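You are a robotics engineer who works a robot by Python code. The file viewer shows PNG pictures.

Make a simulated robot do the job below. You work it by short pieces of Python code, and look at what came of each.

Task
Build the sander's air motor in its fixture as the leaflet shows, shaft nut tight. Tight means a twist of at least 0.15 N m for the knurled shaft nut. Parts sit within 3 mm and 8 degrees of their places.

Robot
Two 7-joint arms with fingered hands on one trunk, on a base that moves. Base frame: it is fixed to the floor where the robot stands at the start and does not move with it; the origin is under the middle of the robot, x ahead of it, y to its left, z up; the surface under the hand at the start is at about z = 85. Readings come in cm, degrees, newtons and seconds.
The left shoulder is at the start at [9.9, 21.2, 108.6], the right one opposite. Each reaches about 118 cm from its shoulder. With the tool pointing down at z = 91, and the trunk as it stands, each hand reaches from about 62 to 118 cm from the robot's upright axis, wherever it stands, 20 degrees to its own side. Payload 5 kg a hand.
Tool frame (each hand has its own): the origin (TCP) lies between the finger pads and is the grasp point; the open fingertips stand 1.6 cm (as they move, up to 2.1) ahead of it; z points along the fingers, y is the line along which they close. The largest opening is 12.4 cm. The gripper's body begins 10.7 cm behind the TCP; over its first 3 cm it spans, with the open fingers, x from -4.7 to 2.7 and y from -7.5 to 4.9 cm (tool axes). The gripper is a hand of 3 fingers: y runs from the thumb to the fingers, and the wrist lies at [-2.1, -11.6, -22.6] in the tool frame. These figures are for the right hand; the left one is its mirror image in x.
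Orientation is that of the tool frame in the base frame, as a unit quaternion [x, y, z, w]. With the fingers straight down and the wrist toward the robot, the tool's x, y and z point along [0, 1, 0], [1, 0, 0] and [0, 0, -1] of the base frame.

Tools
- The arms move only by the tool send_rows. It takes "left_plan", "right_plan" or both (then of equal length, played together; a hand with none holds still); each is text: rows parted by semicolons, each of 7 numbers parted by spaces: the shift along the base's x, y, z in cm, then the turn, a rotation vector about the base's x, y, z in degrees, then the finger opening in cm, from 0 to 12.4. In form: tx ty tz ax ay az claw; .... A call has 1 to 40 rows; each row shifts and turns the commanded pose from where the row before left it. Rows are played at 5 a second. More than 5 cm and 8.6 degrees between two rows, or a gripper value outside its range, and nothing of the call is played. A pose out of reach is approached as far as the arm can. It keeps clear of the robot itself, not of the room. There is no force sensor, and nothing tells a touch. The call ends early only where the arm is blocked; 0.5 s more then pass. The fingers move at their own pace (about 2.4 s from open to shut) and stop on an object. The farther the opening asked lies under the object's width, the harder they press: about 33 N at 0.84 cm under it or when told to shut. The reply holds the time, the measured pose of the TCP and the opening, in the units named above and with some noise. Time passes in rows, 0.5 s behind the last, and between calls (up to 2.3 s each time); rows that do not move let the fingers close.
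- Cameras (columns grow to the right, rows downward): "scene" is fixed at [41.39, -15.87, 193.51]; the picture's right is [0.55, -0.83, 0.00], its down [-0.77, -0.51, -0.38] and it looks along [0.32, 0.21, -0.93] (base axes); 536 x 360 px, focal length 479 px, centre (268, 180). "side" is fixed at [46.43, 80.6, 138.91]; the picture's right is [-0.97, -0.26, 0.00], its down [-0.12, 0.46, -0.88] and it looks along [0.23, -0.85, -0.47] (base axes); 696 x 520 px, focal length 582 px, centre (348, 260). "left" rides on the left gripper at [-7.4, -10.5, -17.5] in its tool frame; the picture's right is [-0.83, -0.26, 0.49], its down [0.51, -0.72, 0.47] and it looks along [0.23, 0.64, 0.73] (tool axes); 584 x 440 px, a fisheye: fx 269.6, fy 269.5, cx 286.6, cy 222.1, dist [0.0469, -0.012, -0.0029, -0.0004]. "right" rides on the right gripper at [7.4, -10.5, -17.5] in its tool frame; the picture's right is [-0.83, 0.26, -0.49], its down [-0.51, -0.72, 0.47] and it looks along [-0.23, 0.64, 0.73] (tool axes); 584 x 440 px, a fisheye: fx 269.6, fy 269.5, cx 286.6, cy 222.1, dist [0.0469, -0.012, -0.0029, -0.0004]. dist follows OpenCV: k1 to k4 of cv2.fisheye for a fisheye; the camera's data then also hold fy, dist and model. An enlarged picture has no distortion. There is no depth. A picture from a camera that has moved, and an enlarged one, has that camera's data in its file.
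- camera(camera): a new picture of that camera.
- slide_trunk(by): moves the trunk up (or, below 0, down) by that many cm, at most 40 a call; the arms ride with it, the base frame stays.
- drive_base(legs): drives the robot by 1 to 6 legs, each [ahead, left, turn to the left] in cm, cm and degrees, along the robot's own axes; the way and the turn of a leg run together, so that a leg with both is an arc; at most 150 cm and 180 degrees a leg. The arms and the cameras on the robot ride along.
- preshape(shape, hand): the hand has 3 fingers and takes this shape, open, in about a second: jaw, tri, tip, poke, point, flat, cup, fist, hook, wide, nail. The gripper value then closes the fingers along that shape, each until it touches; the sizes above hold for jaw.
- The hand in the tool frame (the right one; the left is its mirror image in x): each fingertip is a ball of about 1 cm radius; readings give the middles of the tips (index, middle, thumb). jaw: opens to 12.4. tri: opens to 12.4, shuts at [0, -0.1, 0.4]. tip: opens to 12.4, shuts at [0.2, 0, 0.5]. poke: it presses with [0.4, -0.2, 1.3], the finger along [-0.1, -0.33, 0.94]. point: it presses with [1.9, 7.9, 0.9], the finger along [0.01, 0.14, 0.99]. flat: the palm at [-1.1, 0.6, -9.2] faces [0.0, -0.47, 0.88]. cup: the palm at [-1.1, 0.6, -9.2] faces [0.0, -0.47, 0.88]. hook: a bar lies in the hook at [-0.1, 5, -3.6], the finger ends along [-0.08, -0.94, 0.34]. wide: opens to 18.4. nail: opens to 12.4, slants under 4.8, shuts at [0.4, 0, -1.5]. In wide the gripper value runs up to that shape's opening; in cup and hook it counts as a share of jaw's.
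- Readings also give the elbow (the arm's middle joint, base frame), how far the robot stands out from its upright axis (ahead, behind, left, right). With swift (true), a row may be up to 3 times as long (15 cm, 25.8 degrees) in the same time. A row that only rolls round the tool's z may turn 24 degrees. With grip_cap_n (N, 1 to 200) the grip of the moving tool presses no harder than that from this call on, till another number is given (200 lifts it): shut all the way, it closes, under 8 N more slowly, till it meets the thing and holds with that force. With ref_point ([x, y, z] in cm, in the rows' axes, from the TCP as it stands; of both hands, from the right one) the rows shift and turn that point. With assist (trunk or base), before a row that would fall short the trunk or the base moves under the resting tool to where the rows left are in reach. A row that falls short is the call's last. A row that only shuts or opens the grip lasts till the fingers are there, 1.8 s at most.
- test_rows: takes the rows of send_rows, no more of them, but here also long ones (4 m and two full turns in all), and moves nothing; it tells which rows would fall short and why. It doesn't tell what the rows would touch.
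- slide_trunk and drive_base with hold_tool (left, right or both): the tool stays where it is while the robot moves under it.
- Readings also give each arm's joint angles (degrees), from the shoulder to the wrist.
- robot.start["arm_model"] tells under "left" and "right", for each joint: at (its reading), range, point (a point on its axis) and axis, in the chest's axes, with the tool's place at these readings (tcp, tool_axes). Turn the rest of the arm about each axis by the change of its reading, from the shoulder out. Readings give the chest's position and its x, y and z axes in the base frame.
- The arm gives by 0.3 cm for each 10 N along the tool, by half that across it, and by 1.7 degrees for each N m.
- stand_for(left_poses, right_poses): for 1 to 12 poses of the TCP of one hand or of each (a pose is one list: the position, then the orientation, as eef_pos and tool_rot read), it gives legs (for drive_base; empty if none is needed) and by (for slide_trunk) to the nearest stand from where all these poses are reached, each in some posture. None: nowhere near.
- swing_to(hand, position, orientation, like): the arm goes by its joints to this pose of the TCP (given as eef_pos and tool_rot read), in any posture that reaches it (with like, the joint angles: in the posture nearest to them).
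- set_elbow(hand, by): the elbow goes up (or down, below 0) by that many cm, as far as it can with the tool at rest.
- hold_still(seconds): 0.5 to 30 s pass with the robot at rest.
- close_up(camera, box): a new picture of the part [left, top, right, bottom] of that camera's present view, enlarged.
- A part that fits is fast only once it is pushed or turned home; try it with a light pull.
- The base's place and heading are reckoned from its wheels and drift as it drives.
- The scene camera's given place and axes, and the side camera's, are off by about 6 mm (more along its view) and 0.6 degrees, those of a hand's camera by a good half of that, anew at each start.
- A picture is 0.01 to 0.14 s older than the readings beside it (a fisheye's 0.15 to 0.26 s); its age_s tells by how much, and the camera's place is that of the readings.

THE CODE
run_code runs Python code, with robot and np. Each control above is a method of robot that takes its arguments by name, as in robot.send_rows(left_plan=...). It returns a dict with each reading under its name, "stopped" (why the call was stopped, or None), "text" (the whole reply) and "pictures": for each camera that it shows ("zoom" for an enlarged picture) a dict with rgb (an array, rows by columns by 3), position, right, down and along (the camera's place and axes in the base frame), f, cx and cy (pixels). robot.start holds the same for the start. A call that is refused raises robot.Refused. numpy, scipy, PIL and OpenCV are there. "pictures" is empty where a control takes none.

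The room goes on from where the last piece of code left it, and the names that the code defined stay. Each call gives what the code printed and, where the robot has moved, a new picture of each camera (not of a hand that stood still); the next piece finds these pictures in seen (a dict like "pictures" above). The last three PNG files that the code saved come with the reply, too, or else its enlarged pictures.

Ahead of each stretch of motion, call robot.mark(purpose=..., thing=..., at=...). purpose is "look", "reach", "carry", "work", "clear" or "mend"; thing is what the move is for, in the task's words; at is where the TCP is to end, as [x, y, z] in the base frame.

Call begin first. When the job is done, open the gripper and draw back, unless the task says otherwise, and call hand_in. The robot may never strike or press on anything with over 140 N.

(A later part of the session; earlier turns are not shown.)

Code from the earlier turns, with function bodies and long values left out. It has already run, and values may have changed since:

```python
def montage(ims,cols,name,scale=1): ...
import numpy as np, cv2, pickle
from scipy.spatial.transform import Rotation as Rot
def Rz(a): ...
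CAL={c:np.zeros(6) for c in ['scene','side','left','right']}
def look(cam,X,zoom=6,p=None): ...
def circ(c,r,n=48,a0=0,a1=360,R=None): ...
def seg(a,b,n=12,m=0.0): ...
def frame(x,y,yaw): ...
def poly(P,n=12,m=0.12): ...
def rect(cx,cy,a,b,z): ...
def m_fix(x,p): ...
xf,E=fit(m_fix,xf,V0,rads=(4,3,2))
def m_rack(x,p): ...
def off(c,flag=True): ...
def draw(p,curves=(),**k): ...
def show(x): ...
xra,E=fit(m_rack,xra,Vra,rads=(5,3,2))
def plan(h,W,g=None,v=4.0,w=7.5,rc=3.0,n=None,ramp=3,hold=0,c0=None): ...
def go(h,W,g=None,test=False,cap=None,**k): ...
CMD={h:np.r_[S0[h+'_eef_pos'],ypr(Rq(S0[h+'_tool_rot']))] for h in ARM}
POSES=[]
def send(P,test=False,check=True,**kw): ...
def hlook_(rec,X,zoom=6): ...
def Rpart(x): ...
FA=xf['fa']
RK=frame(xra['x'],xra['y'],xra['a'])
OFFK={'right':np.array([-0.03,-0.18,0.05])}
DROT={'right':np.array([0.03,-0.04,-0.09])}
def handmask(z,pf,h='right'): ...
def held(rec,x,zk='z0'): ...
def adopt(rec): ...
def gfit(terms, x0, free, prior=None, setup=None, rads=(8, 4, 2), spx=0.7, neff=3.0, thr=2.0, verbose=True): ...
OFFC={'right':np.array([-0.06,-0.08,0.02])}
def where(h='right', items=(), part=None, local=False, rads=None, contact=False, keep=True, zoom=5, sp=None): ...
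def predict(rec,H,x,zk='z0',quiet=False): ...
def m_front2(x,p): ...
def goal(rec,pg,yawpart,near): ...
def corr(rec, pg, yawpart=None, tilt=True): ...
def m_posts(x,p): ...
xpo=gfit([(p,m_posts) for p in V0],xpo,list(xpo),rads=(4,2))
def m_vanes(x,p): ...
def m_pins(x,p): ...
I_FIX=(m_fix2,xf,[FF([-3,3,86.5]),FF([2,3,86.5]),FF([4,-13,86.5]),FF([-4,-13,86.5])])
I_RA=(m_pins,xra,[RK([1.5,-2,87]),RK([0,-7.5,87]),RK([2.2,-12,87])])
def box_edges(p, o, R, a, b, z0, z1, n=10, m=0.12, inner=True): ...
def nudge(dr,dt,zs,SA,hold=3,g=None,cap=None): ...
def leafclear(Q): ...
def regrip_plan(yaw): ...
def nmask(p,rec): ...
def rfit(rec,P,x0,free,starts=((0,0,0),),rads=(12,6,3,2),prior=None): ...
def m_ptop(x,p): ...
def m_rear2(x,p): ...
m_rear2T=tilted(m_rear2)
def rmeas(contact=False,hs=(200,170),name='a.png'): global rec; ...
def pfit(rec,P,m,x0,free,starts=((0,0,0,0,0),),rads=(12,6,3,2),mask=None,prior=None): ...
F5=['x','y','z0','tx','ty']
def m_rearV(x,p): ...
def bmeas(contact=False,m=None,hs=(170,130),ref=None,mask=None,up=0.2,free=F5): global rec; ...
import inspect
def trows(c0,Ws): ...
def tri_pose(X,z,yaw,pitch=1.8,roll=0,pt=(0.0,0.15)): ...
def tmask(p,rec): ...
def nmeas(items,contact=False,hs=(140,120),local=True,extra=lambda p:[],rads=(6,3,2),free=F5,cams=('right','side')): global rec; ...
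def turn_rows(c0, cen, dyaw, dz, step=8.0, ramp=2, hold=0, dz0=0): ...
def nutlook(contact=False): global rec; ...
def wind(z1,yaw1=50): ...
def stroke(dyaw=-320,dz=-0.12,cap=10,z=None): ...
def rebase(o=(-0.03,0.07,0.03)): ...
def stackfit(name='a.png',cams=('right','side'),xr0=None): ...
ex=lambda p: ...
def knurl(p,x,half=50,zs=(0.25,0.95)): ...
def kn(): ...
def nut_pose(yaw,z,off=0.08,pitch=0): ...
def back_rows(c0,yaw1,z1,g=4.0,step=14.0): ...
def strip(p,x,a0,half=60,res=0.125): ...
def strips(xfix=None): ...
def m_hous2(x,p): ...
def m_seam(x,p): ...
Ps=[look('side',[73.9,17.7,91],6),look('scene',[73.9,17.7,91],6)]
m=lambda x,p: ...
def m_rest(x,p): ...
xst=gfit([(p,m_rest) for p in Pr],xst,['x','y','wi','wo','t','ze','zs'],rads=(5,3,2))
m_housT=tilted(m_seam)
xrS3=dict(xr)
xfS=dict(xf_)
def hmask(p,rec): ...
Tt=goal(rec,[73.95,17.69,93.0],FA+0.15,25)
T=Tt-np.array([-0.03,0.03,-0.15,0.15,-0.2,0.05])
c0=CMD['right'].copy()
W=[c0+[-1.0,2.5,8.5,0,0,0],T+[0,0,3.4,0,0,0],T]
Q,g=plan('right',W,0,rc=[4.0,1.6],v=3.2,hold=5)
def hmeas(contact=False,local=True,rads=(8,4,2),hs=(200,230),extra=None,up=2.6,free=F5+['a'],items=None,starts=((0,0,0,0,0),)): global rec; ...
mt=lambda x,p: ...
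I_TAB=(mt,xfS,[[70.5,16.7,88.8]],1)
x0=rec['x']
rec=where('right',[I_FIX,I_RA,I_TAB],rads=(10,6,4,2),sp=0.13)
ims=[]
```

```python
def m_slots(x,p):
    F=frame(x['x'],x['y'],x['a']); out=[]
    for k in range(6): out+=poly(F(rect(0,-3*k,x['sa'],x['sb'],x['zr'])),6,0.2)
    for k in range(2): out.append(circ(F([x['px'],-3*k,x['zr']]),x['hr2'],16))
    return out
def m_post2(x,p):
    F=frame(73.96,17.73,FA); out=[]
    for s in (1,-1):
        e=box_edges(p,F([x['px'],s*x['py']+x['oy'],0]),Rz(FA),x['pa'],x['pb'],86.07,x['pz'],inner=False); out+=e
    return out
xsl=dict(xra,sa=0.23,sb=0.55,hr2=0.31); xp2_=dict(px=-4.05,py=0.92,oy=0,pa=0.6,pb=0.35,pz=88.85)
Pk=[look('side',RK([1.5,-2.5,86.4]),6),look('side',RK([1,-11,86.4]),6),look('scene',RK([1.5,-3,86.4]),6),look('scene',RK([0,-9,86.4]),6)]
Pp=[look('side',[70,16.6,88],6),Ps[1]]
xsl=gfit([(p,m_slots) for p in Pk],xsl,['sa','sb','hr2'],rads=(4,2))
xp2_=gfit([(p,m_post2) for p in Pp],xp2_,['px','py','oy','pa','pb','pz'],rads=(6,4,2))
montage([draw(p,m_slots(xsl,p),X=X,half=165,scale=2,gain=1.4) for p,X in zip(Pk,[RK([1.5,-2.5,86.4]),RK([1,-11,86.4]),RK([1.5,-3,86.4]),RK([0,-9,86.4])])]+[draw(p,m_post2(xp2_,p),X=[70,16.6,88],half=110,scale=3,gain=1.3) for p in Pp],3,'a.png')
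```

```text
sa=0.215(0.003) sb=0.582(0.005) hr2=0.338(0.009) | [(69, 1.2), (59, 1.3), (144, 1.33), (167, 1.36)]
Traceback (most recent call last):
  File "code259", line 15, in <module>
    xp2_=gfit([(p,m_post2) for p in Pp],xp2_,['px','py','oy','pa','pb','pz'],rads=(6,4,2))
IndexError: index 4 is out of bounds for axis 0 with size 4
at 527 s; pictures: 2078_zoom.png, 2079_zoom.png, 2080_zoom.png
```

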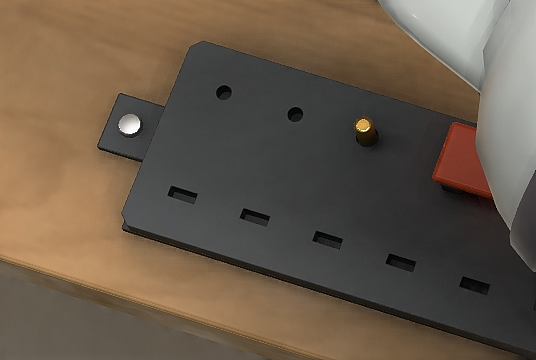

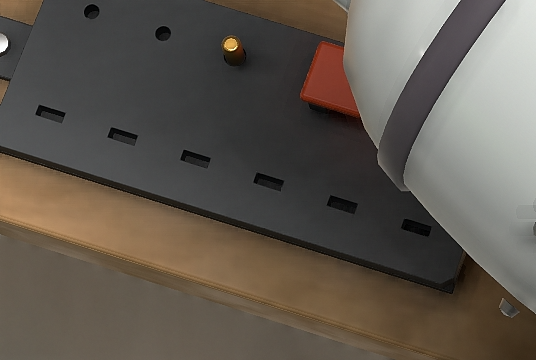

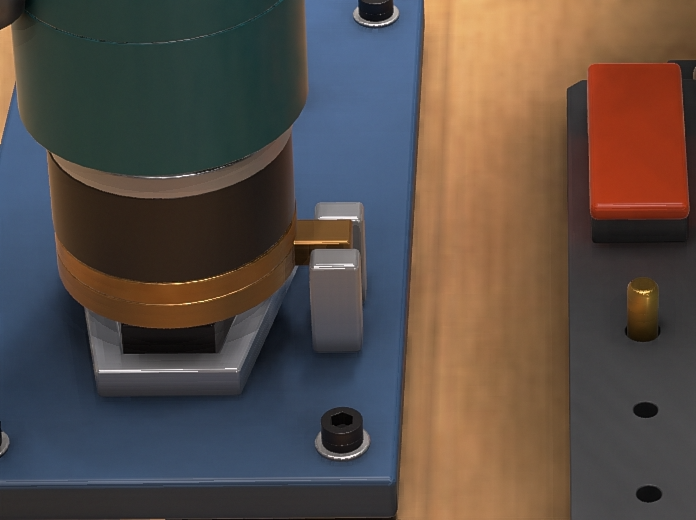

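```python
def box2(p,o,R,a,b,z0,z1,n=(6,6,8),inner=False,skip_bottom=False):
    c=(p['t']-o)@R; lo=np.array([-a,-b,z0]); hi=np.array([a,b,z1]); out=[]
    vis=lambda ax,s:(c[ax]>hi[ax]) if s else (c[ax]<lo[ax])
    for ax in range(3):
        u,w=[k for k in range(3) if k!=ax]
        for su in (0,1):
            for sw in (0,1):
                A=np.zeros(3);A[u]=hi[u] if su else lo[u];A[w]=hi[w] if sw else lo[w];B=A.copy();A[ax]=lo[ax];B[ax]=hi[ax]
                k=int(vis(u,su))+int(vis(w,sw)); bot=skip_bottom and ax<2 and sw==0
                out.append(off(seg(o+R@A,o+R@B,n[ax],0.2),bot or not(k==1 or (k==2 and inner))))
    return out
def m_post2(x,p):
    F=frame(73.96,17.73,FA); out=[]
    for s in (1,-1): out+=box2(p,F([x['px'],s*x['py']+x['oy'],0]),Rz(FA),x['pa'],x['pb'],86.07,x['pz'],n=(5,4,8),skip_bottom=True)
    return out
def m_slots(x,p):
    F=frame(x['x'],x['y'],x['a']); out=[]
    for k in range(6): out+=poly(F(rect(x['ox'],x['oy']-3*k,x['sa'],x['sb'],x['zr'])),6,0.2)
    for k in range(2): out.append(circ(F([x['px'],x['py']-3*k,x['zr']]),x['hr2'],16))
    return out
xsl=dict(xra,sa=0.22,sb=0.56,hr2=0.33,ox=0,oy=0)
xsl=gfit([(p,m_slots) for p in Pk],xsl,['sa','sb','hr2','ox','oy','px','py','zr'],rads=(5,3,2))
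xp2_=gfit([(p,m_post2) for p in Pp],xp2_,['px','py','oy','pa','pb','pz'],rads=(6,4,2))
montage([draw(p,m_slots(xsl,p),X=X,half=165,scale=2,gain=1.4) for p,X in zip(Pk,[RK([1.5,-2.5,86.4]),RK([1,-11,86.4]),RK([1.5,-3,86.4]),RK([0,-9,86.4])])]+[draw(p,m_post2(xp2_,p),X=[70,16.6,88],half=110,scale=3,gain=1.3) for p in Pp],3,'a.png')
```

```text
sa=0.210(0.002) sb=0.549(0.003) hr2=0.292(0.005) ox=-0.001(0.002) oy=0.001(0.003) px=4.403(0.007) py=0.006(0.009) zr=86.137(0.003) | [(152, 0.22), (136, 0.21), (152, 0.23), (174, 0.24)]
px=-3.900(0.006) py=0.951(0.007) oy=0.075(0.010) pa=0.579(0.006) pb=0.228(0.012) pz=88.913(0.017) | [(36, 0.18), (45, 0.41)]
at 527 s; pictures: a.png
```

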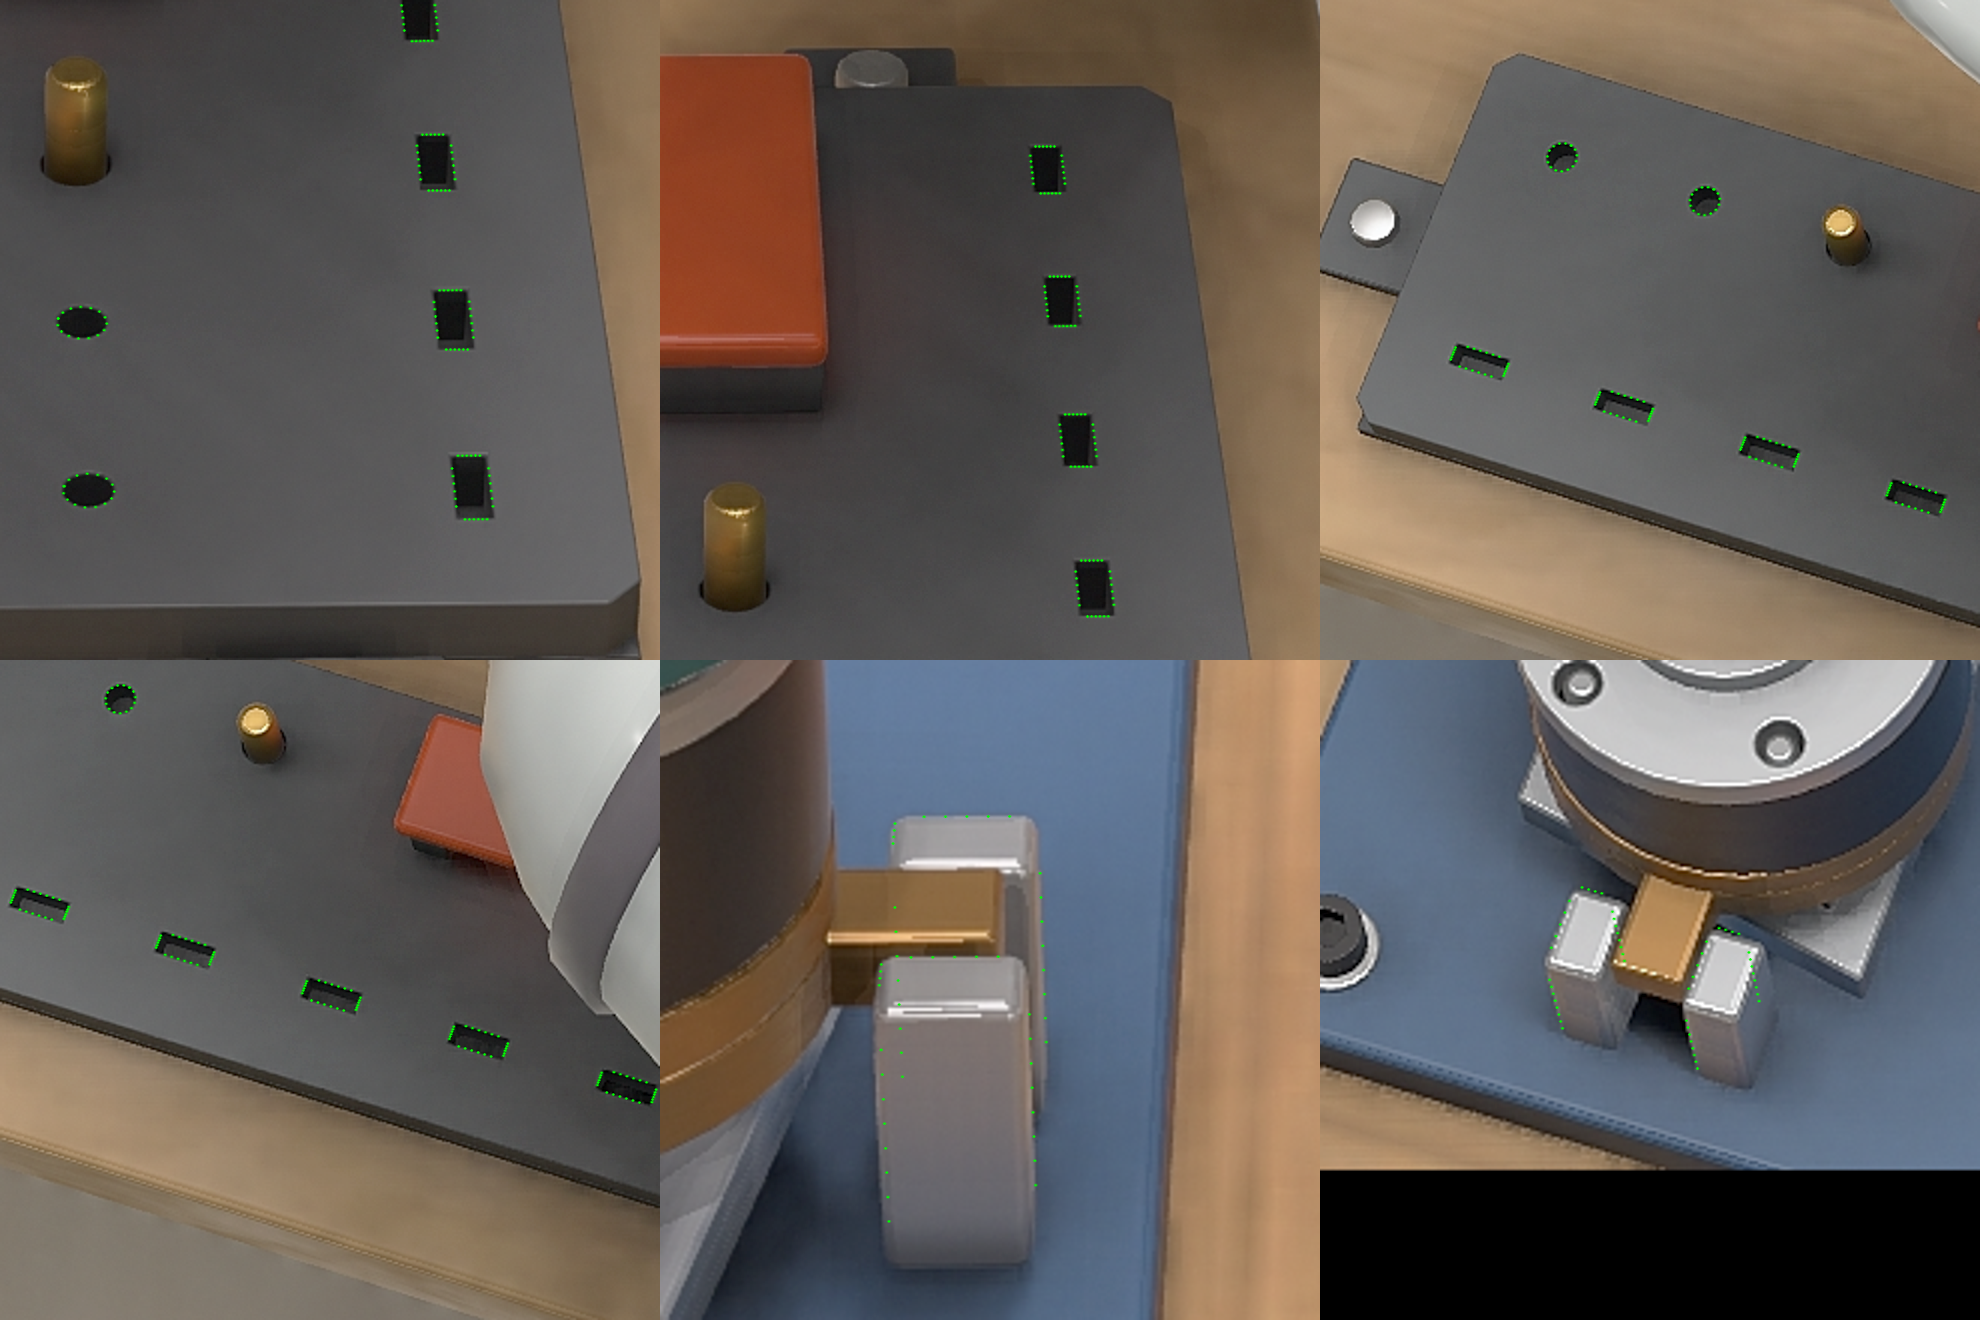

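```python
def m_fix3(x,p):
    out=m_fix(x,p); return out[:4]+out[12:]
I_FIX=(m_fix3,xf,I_FIX[2]); I_SL=(m_slots,xsl,[RK([2,-1.5,86.2]),RK([0,-7.5,86.2]),RK([0,-13,86.2])])
I_RA=(m_pins,xra,[RK([4.4,-7.5,87]),RK([4.4,-13,87.4])])
OFFC['right']=np.array([-0.08,0.04,-0.15]); OFFK['right']=np.array([-0.06,-0.15,-0.03]); 
DROT['right']=np.zeros(3) if False else DROT['right']; print(DROT)
LM3=[I_FIX,I_SL,I_RA,I_TAB]
rec=where('right',LM3,rads=(10,6,4,2),sp=0.13)
ims=[]
for m_,x_,vs in rec['its']:
    for z in vs: ims.append(draw(z,m_(x_,z),half=290,scale=0.85,gain=1.3))
montage(ims,4,'b.png')
```

```text
{'right': array([ 0.338, -0.072, -0.11 ])}
dx=0.122(0.011) dy=-0.084(0.011) dz=0.017(0.010) rx=0.010(0.058) ry=0.048(0.053) rz=0.163(0.018) | [(24, 0.17), (55, 0.36), (21, 0.88), (68, 0.7), (34, 0.65), (40, 0.69)]
true [74.076 17.58  97.404 25.51   0.782 -1.94 ] true-cmd [ 0.011 -0.065 -0.115  0.489 -0.131  0.342] true-FK [ 0.11  -0.201 -0.039]
at 527 s; pictures: b.png
```

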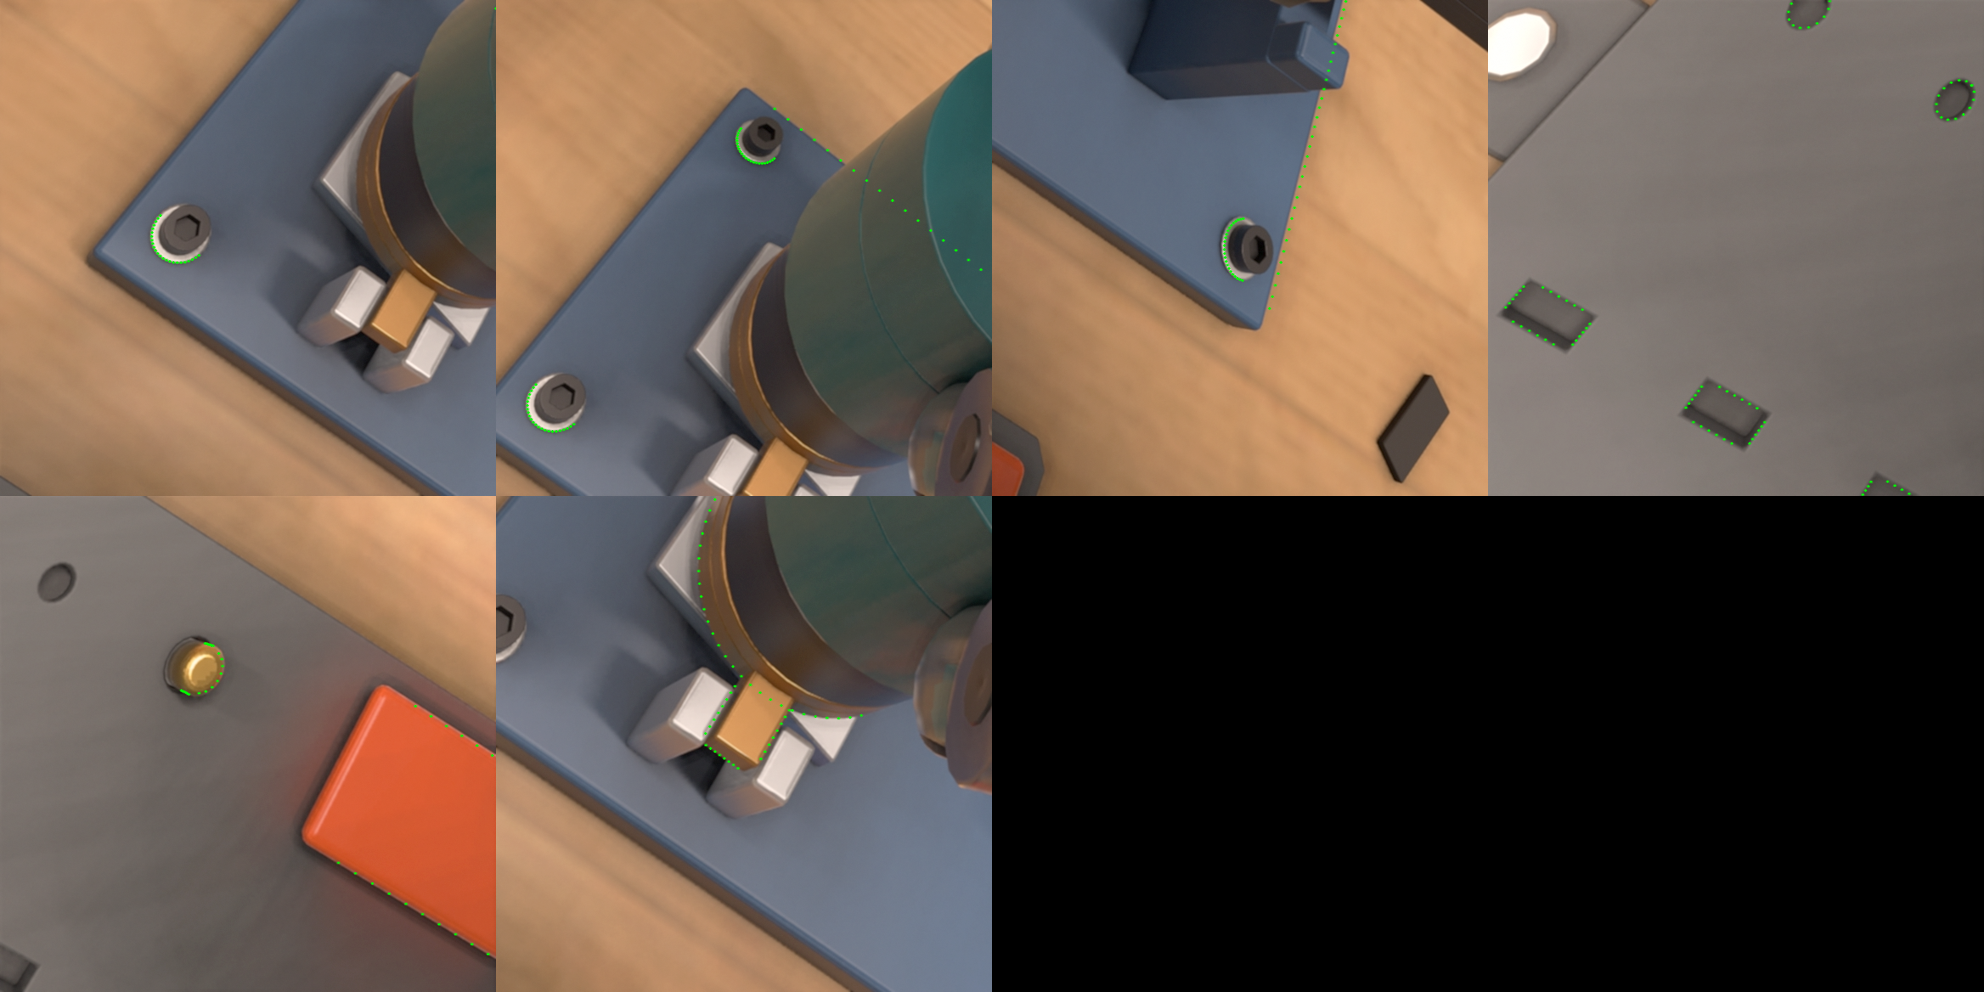

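```python
for rr in POSES[-12:]:
    Rn=rr['Rn']@Rot.from_rotvec(np.radians(CAL['right'][3:])).as_matrix(); print(np.round(np.degrees(Rot.from_matrix(rr['R']@Rn.T).as_rotvec()),2),end=' ')
print()
DROT['right']=np.array([0.05,-0.03,-0.05]); OFFC['right']=np.array([-0.03,0.03,-0.12]); OFFK['right']=np.array([0.03,-0.12,-0.03])
rec=where('right',LM3,rads=(14,10,6,4,2),sp=0.13)
rec=where('right',LM3,rads=(10,6,4,2),sp=0.13); print(DROT)
ims=[]
for m_,x_,vs in rec['its']:
    for z in vs: ims.append(draw(z,m_(x_,z),half=290,scale=0.85,gain=1.3))
montage(ims,4,'b.png')
xp=dict(x0,x=74.0,y=17.72,z0=92.95); rec['x']=xp; rec['H']=held(rec,xp)
x=hmeas(rads=(10,6,4,2),items=LM3)
```

```text
[ 0.06  0.02 -0.06] [ 0.1  -0.07 -0.05] [-0.08 -0.1  -0.07] [ 0.   -0.09 -0.1 ] [ 0.05 -0.12 -0.07] [ 0.03 -0.14 -0.09] [ 0.02 -0.16 -0.1 ] [ 0.05 -0.11 -0.09] [ 0.07 -0.03 -0.1 ] [ 0.12 -0.05 -0.16] [ 0.34 -0.07 -0.11] [ 0.35 -0.02  0.05] 
dx=0.044(0.010) dy=-0.028(0.008) dz=0.028(0.008) rx=-0.076(0.039) ry=-0.053(0.050) rz=0.035(0.016) | [(24, 0.24), (55, 0.25), (47, 0.17), (73, 0.8), (32, 0.74), (43, 0.57)]
true [74.063 17.642 97.433 25.446  0.675 -2.303] true-cmd [-0.002 -0.004 -0.086  0.425 -0.238 -0.021] true-FK [ 0.097 -0.14  -0.01 ]
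dx=-0.000(0.010) dy=-0.003(0.008) dz=-0.001(0.008) rx=0.025(0.038) ry=-0.003(0.049) rz=0.015(0.016) | [(24, 0.11), (55, 0.22), (47, 0.1), (67, 0.79), (34, 0.77), (44, 0.56)]
true [74.063 17.639 97.432 25.461  0.688 -2.282] true-cmd [-0.002 -0.007 -0.087  0.44  -0.224 -0.   ] true-FK [ 0.097 -0.143 -0.011]
{'right': array([-0.002, -0.086,  0.   ])}
dx=-0.000(0.007) dy=-0.001(0.006) dz=0.002(0.007) rx=0.005(0.028) ry=0.002(0.032) rz=-0.001(0.014) | [(24, 0.09), (55, 0.23), (47, 0.1), (68, 0.69), (34, 0.99), (45, 0.55)]
true [74.062 17.638 97.434 25.461  0.689 -2.277] true-cmd [-0.003 -0.008 -0.085  0.44  -0.224  0.005] true-FK [ 0.097 -0.144 -0.009]
2870 x=74.002 y=17.783 z0=92.907 tx=0.719 ty=0.108 a=16.724 in hand [ 0.336 -0.046  4.517]
base to plate 0.063 0.099, height over seat 3.99; handle at rest: side 0.127, height 3.87
at 527 s; pictures: b.png, a.png
```

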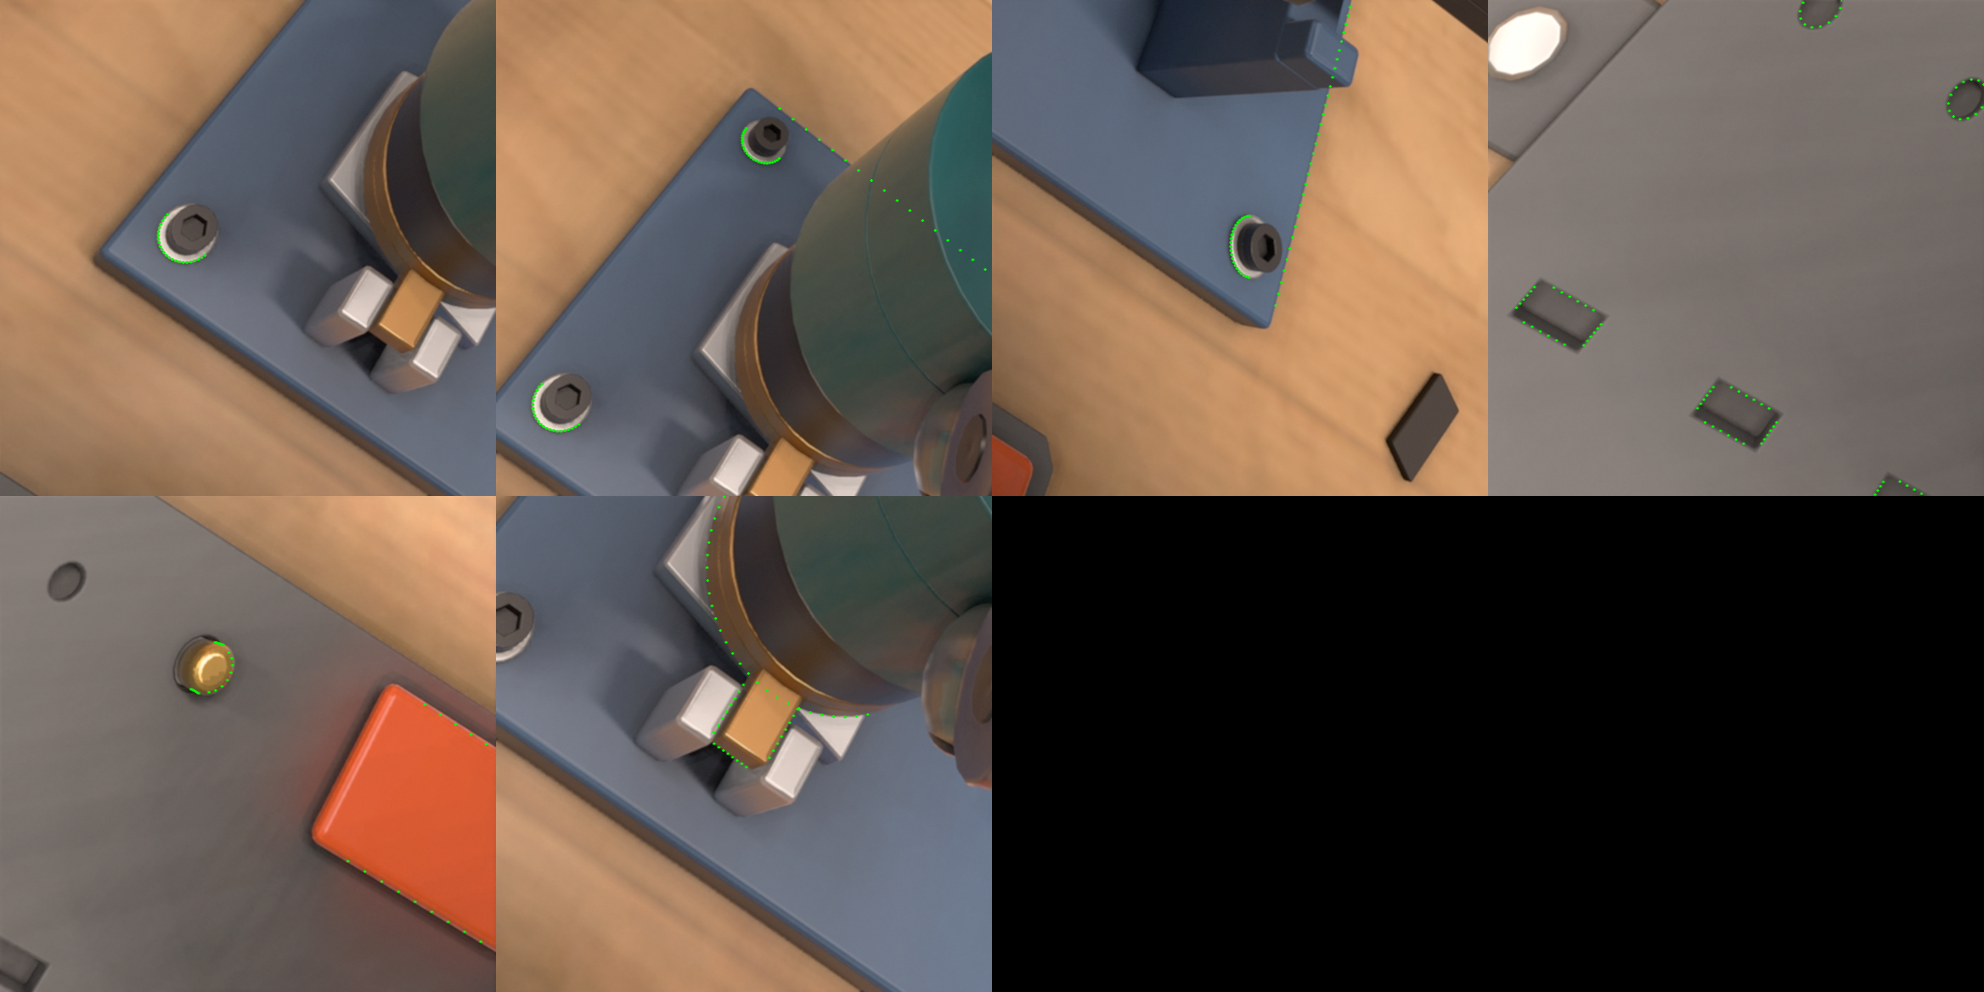

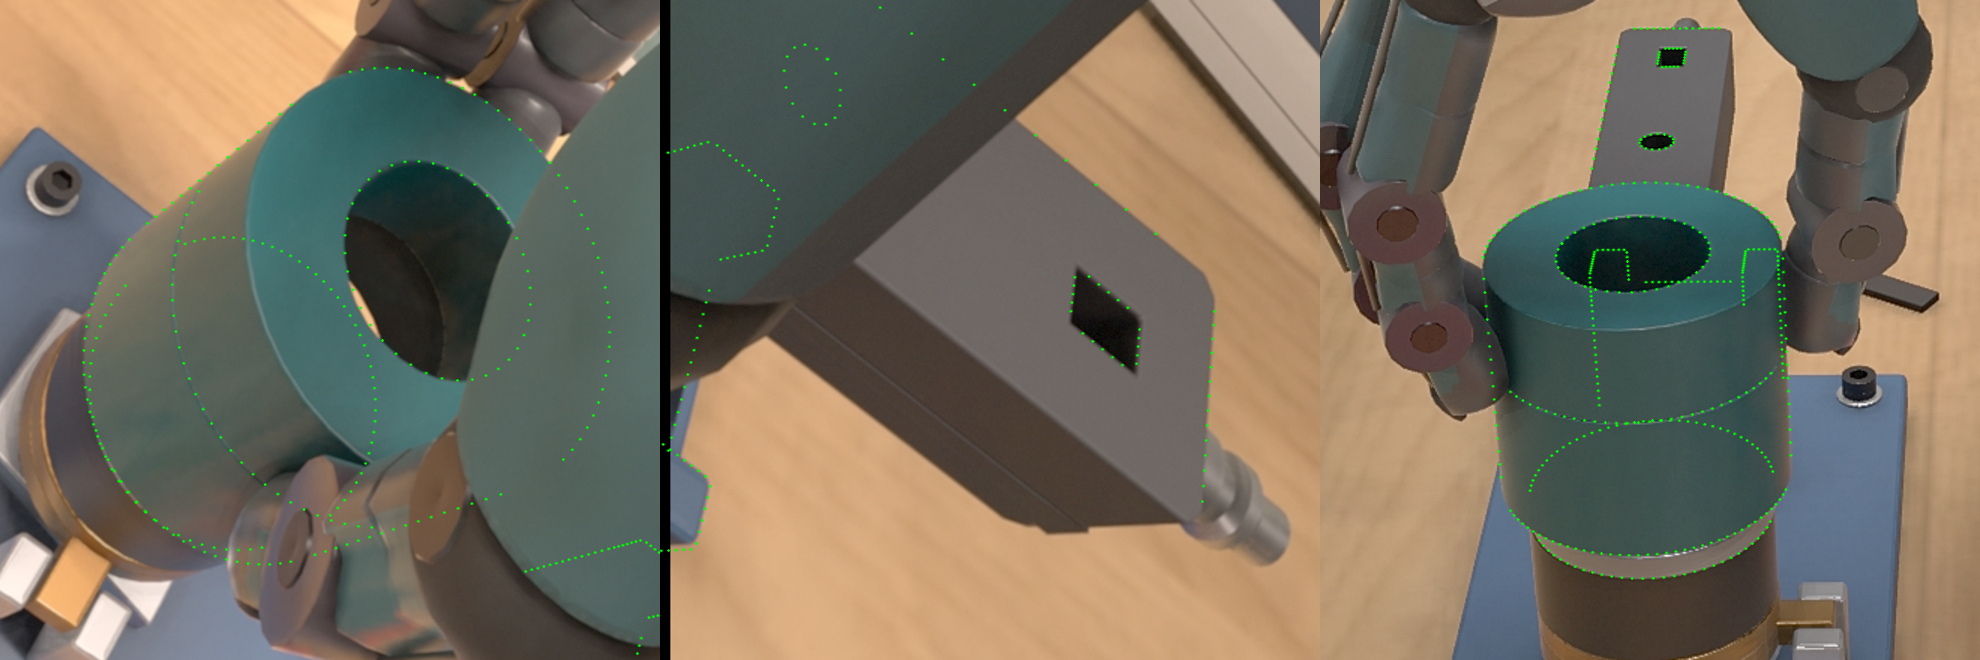

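```python
PG=np.array([73.945,17.69]); x=rec['x']
pg=np.r_[np.array([x['x'],x['y']])+0.85*(PG-[x['x'],x['y']]),92.6]
T=corr(rec,pg,16.4); print(T-CMD['right'])
r=go('right',[T],n=3,ramp=1,hold=4)
x=hmeas(items=LM3)
```

```text
[-0.058 -0.022 -0.306 -0.317 -0.211 -0.696]
right t 528.6 pose [74.09 17.84 97.17 24.91  0.26 -2.96] err [ 0.08  0.22 -0.04  0.21 -0.44  0.02] w 5.37 stop None
   q [149.9, 16.7, -89.0, 100.2, -104.2, 76.7, -118.6] tips [[1.31, 3.94, 0.5], [-1.26, 3.8, 0.44], [0.0, -4.01, 0.35]] chest [10.34, -0.05, 101.63]
   ["right joints allow a turn about the tool's z of: [310.0, -40.0]"]
dx=0.076(0.007) dy=0.006(0.006) dz=0.057(0.007) rx=0.034(0.028) ry=0.012(0.032) rz=0.004(0.014) | [(24, 0.18), (56, 0.23), (45, 0.19), (62, 0.71), (33, 0.8), (44, 0.51)]
true [74.118 17.608 97.163 24.964  0.379 -3.08 ] true-cmd [ 0.111 -0.015 -0.051  0.26  -0.322 -0.103] true-FK [ 0.116 -0.116  0.081]
2879 x=74.073 y=17.684 z0=92.627 tx=-0.159 ty=-0.006 a=16.186 in hand [ 0.332 -0.039  4.524]
base to plate 0.134 0.001, height over seat 3.71; handle at rest: side 0.083, height 3.74
at 529 s; pictures: scene, side, a.png
```

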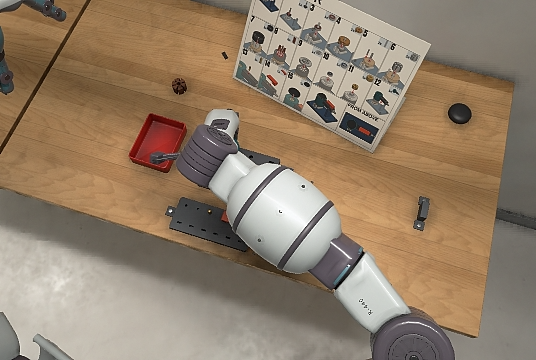

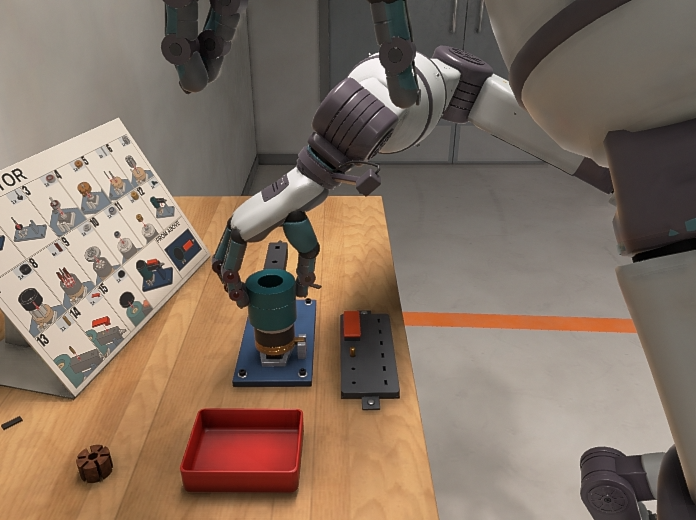

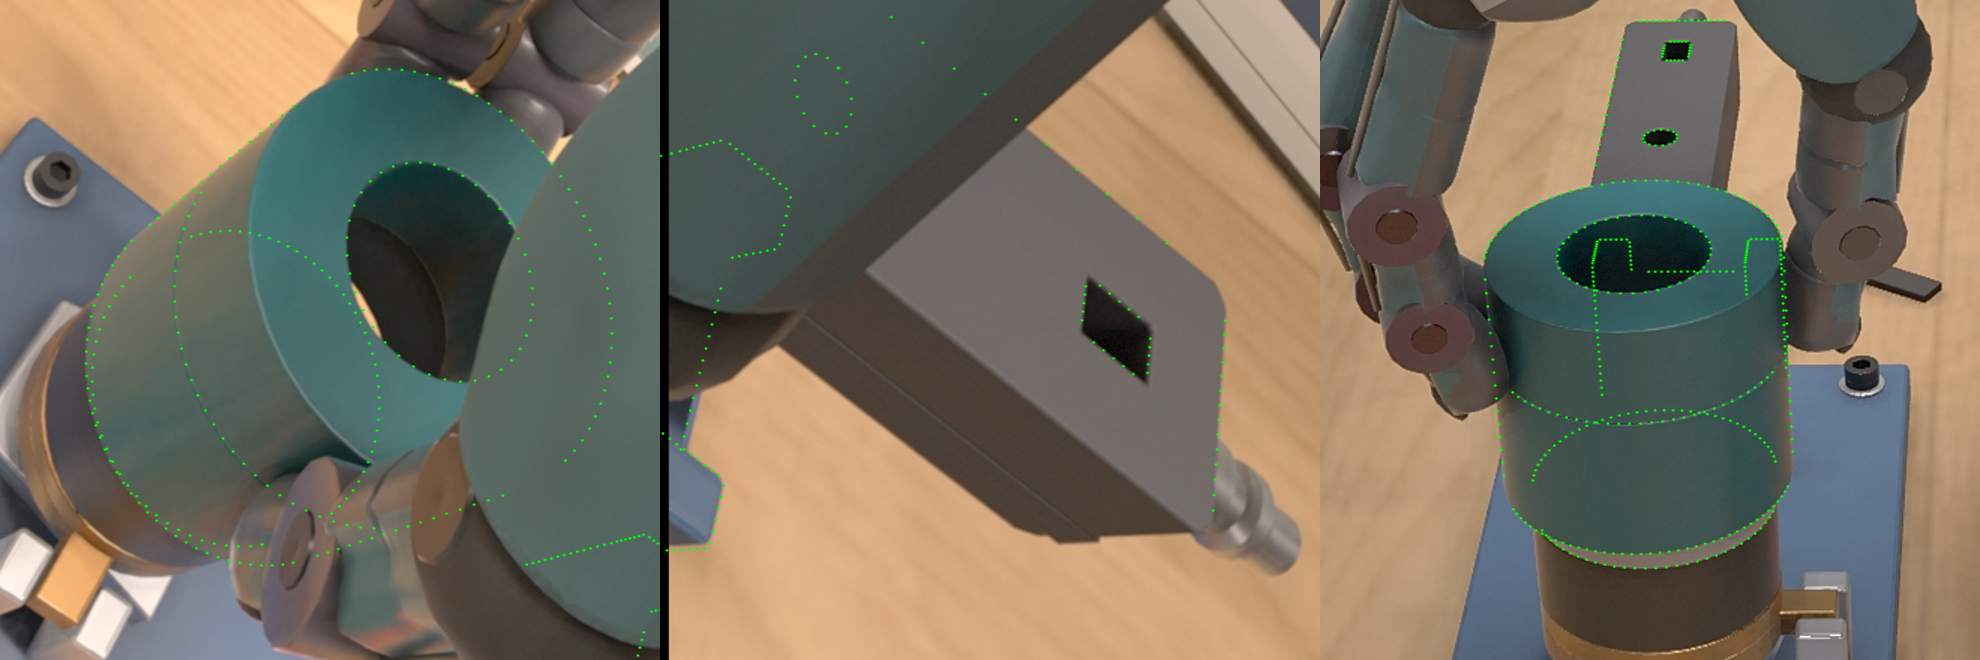

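```python
r=nudge(-0.105,0.0,[0,0,-0.08,-0.2,-0.35,-0.5],0,hold=4)
x=hmeas(items=LM3,contact=True)
```

```text
right t 530.7 pose [73.95 17.75 96.65 24.91  0.26 -2.96] err [ 0.05  0.13 -0.06  0.21 -0.44  0.02] w 5.31 stop None
   q [149.7, 16.8, -89.2, 100.7, -104.6, 76.6, -118.2] tips [[1.31, 3.94, 0.5], [-1.26, 3.8, 0.44], [0.07, -3.97, 0.38]] chest [10.34, -0.06, 101.64]
   ["right joints allow a turn about the tool's z of: [310.0, -40.0]"]
dx=-0.015(0.006) dy=0.038(0.006) dz=-0.088(0.007) rx=-0.022(0.028) ry=-0.016(0.032) rz=-0.088(0.015) | [(24, 0.17), (55, 0.34), (45, 0.29), (58, 0.64), (33, 0.67), (42, 0.51)]
true [73.949 17.601 96.648 24.967  0.413 -3.035] true-cmd [ 0.047 -0.022 -0.065  0.262 -0.289 -0.057] true-FK [ 0.101 -0.078 -0.008]
2848 x=73.876 y=17.726 z0=92.100 tx=0.122 ty=-0.006 a=15.516 in hand [ 0.385 -0.046  4.534]
base to plate -0.064 0.043, height over seat 3.18; handle at rest: side -0.213, height 3.17
at 531 s; pictures: scene, right, side, a.png
```

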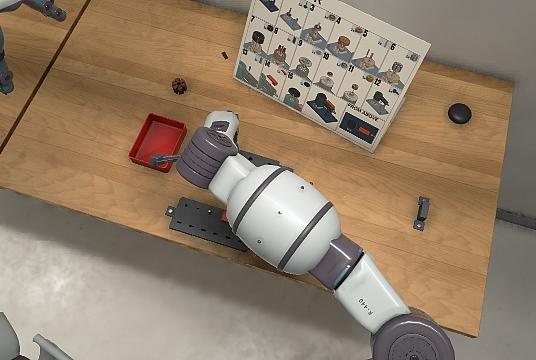

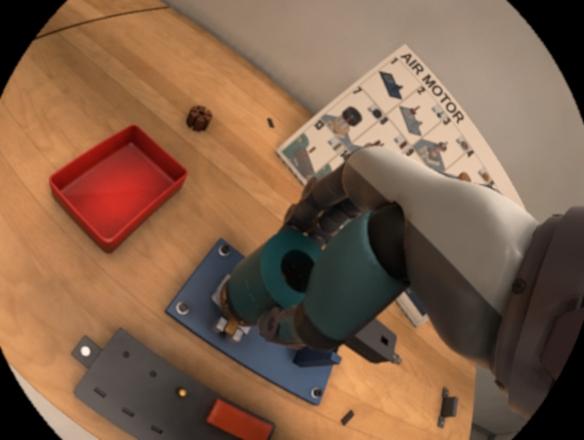

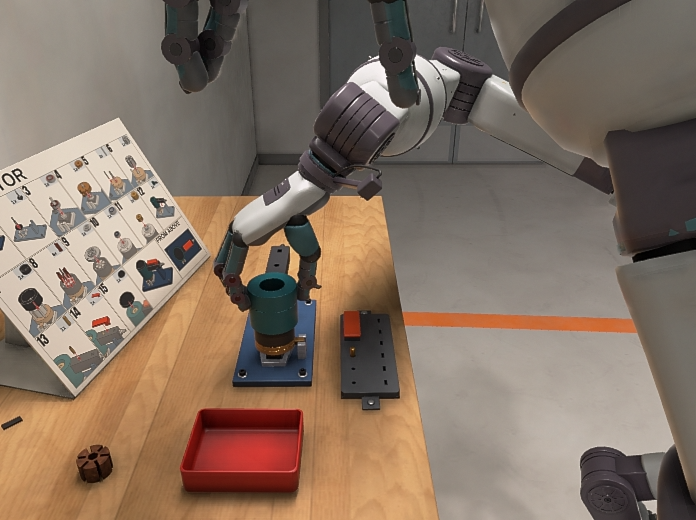

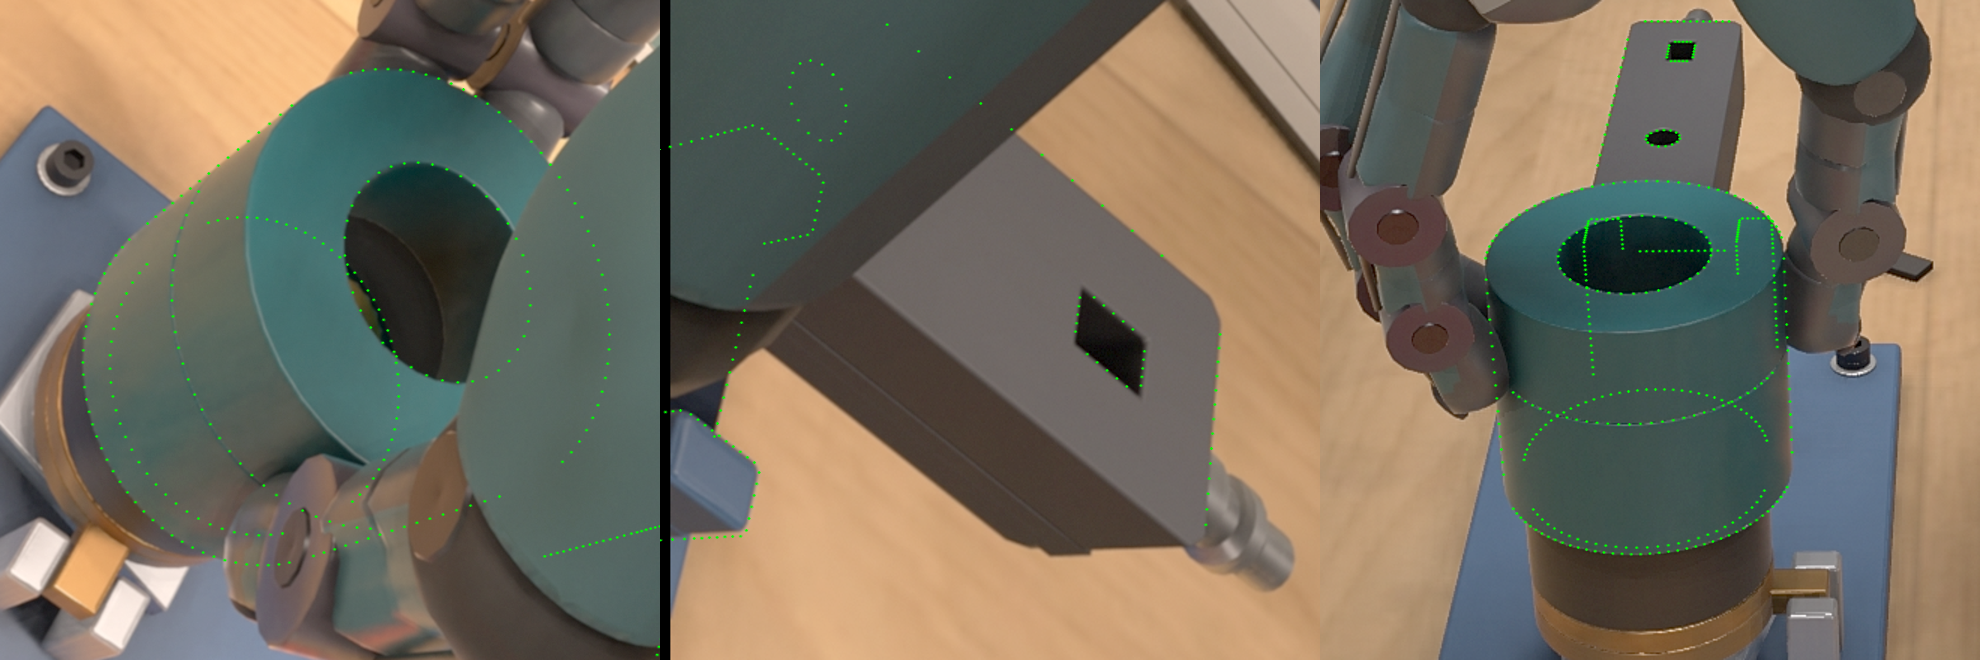

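```python
x=rec['x']; pg=np.r_[np.array([x['x'],x['y']])+0.5*(PG-[x['x'],x['y']]),90.15]
T=corr(rec,pg,16.35); print(T-CMD['right'])
r=go('right',[T],n=9,ramp=2,hold=4)
x=hmeas(items=LM3,contact=True)
```

```text
[ 0.037 -0.007 -1.95   0.835 -0.057 -0.108]
right t 533.4 pose [74.02 17.74 94.58 25.33  0.44 -2.84] err [ 0.08  0.12 -0.18 -0.21 -0.2   0.25] w 5.04 stop None
   q [148.9, 17.0, -90.4, 101.5, -105.9, 75.1, -117.6] tips [[1.26, 3.72, 0.46], [-1.2, 3.64, 0.52], [0.16, -3.8, 0.43]] chest [10.46, 0.09, 101.49]
   ["right joints allow a turn about the tool's z of: [310.0, -40.0]"]
dx=0.006(0.006) dy=-0.186(0.007) dz=-0.247(0.013) rx=0.018(0.036) ry=-0.009(0.038) rz=0.031(0.022) | [(24, 0.71), (48, 0.64), (13, 1.17), (8, 0.95), (20, 0.48), (21, 1.02)]
true [74.192 17.647 94.435 25.418  0.414 -2.873] true-cmd [ 0.253  0.031 -0.329 -0.121 -0.231  0.213] true-FK [ 0.108 -0.264 -0.255]
2502 x=73.948 y=17.847 z0=90.129 tx=1.541 ty=0.347 a=15.984 in hand [ 0.501 -0.166  4.285]
base to plate 0.008 0.164, height over seat 1.21; handle at rest: side -0.033, height 0.95
at 533 s; pictures: scene, right, side, a.png
```

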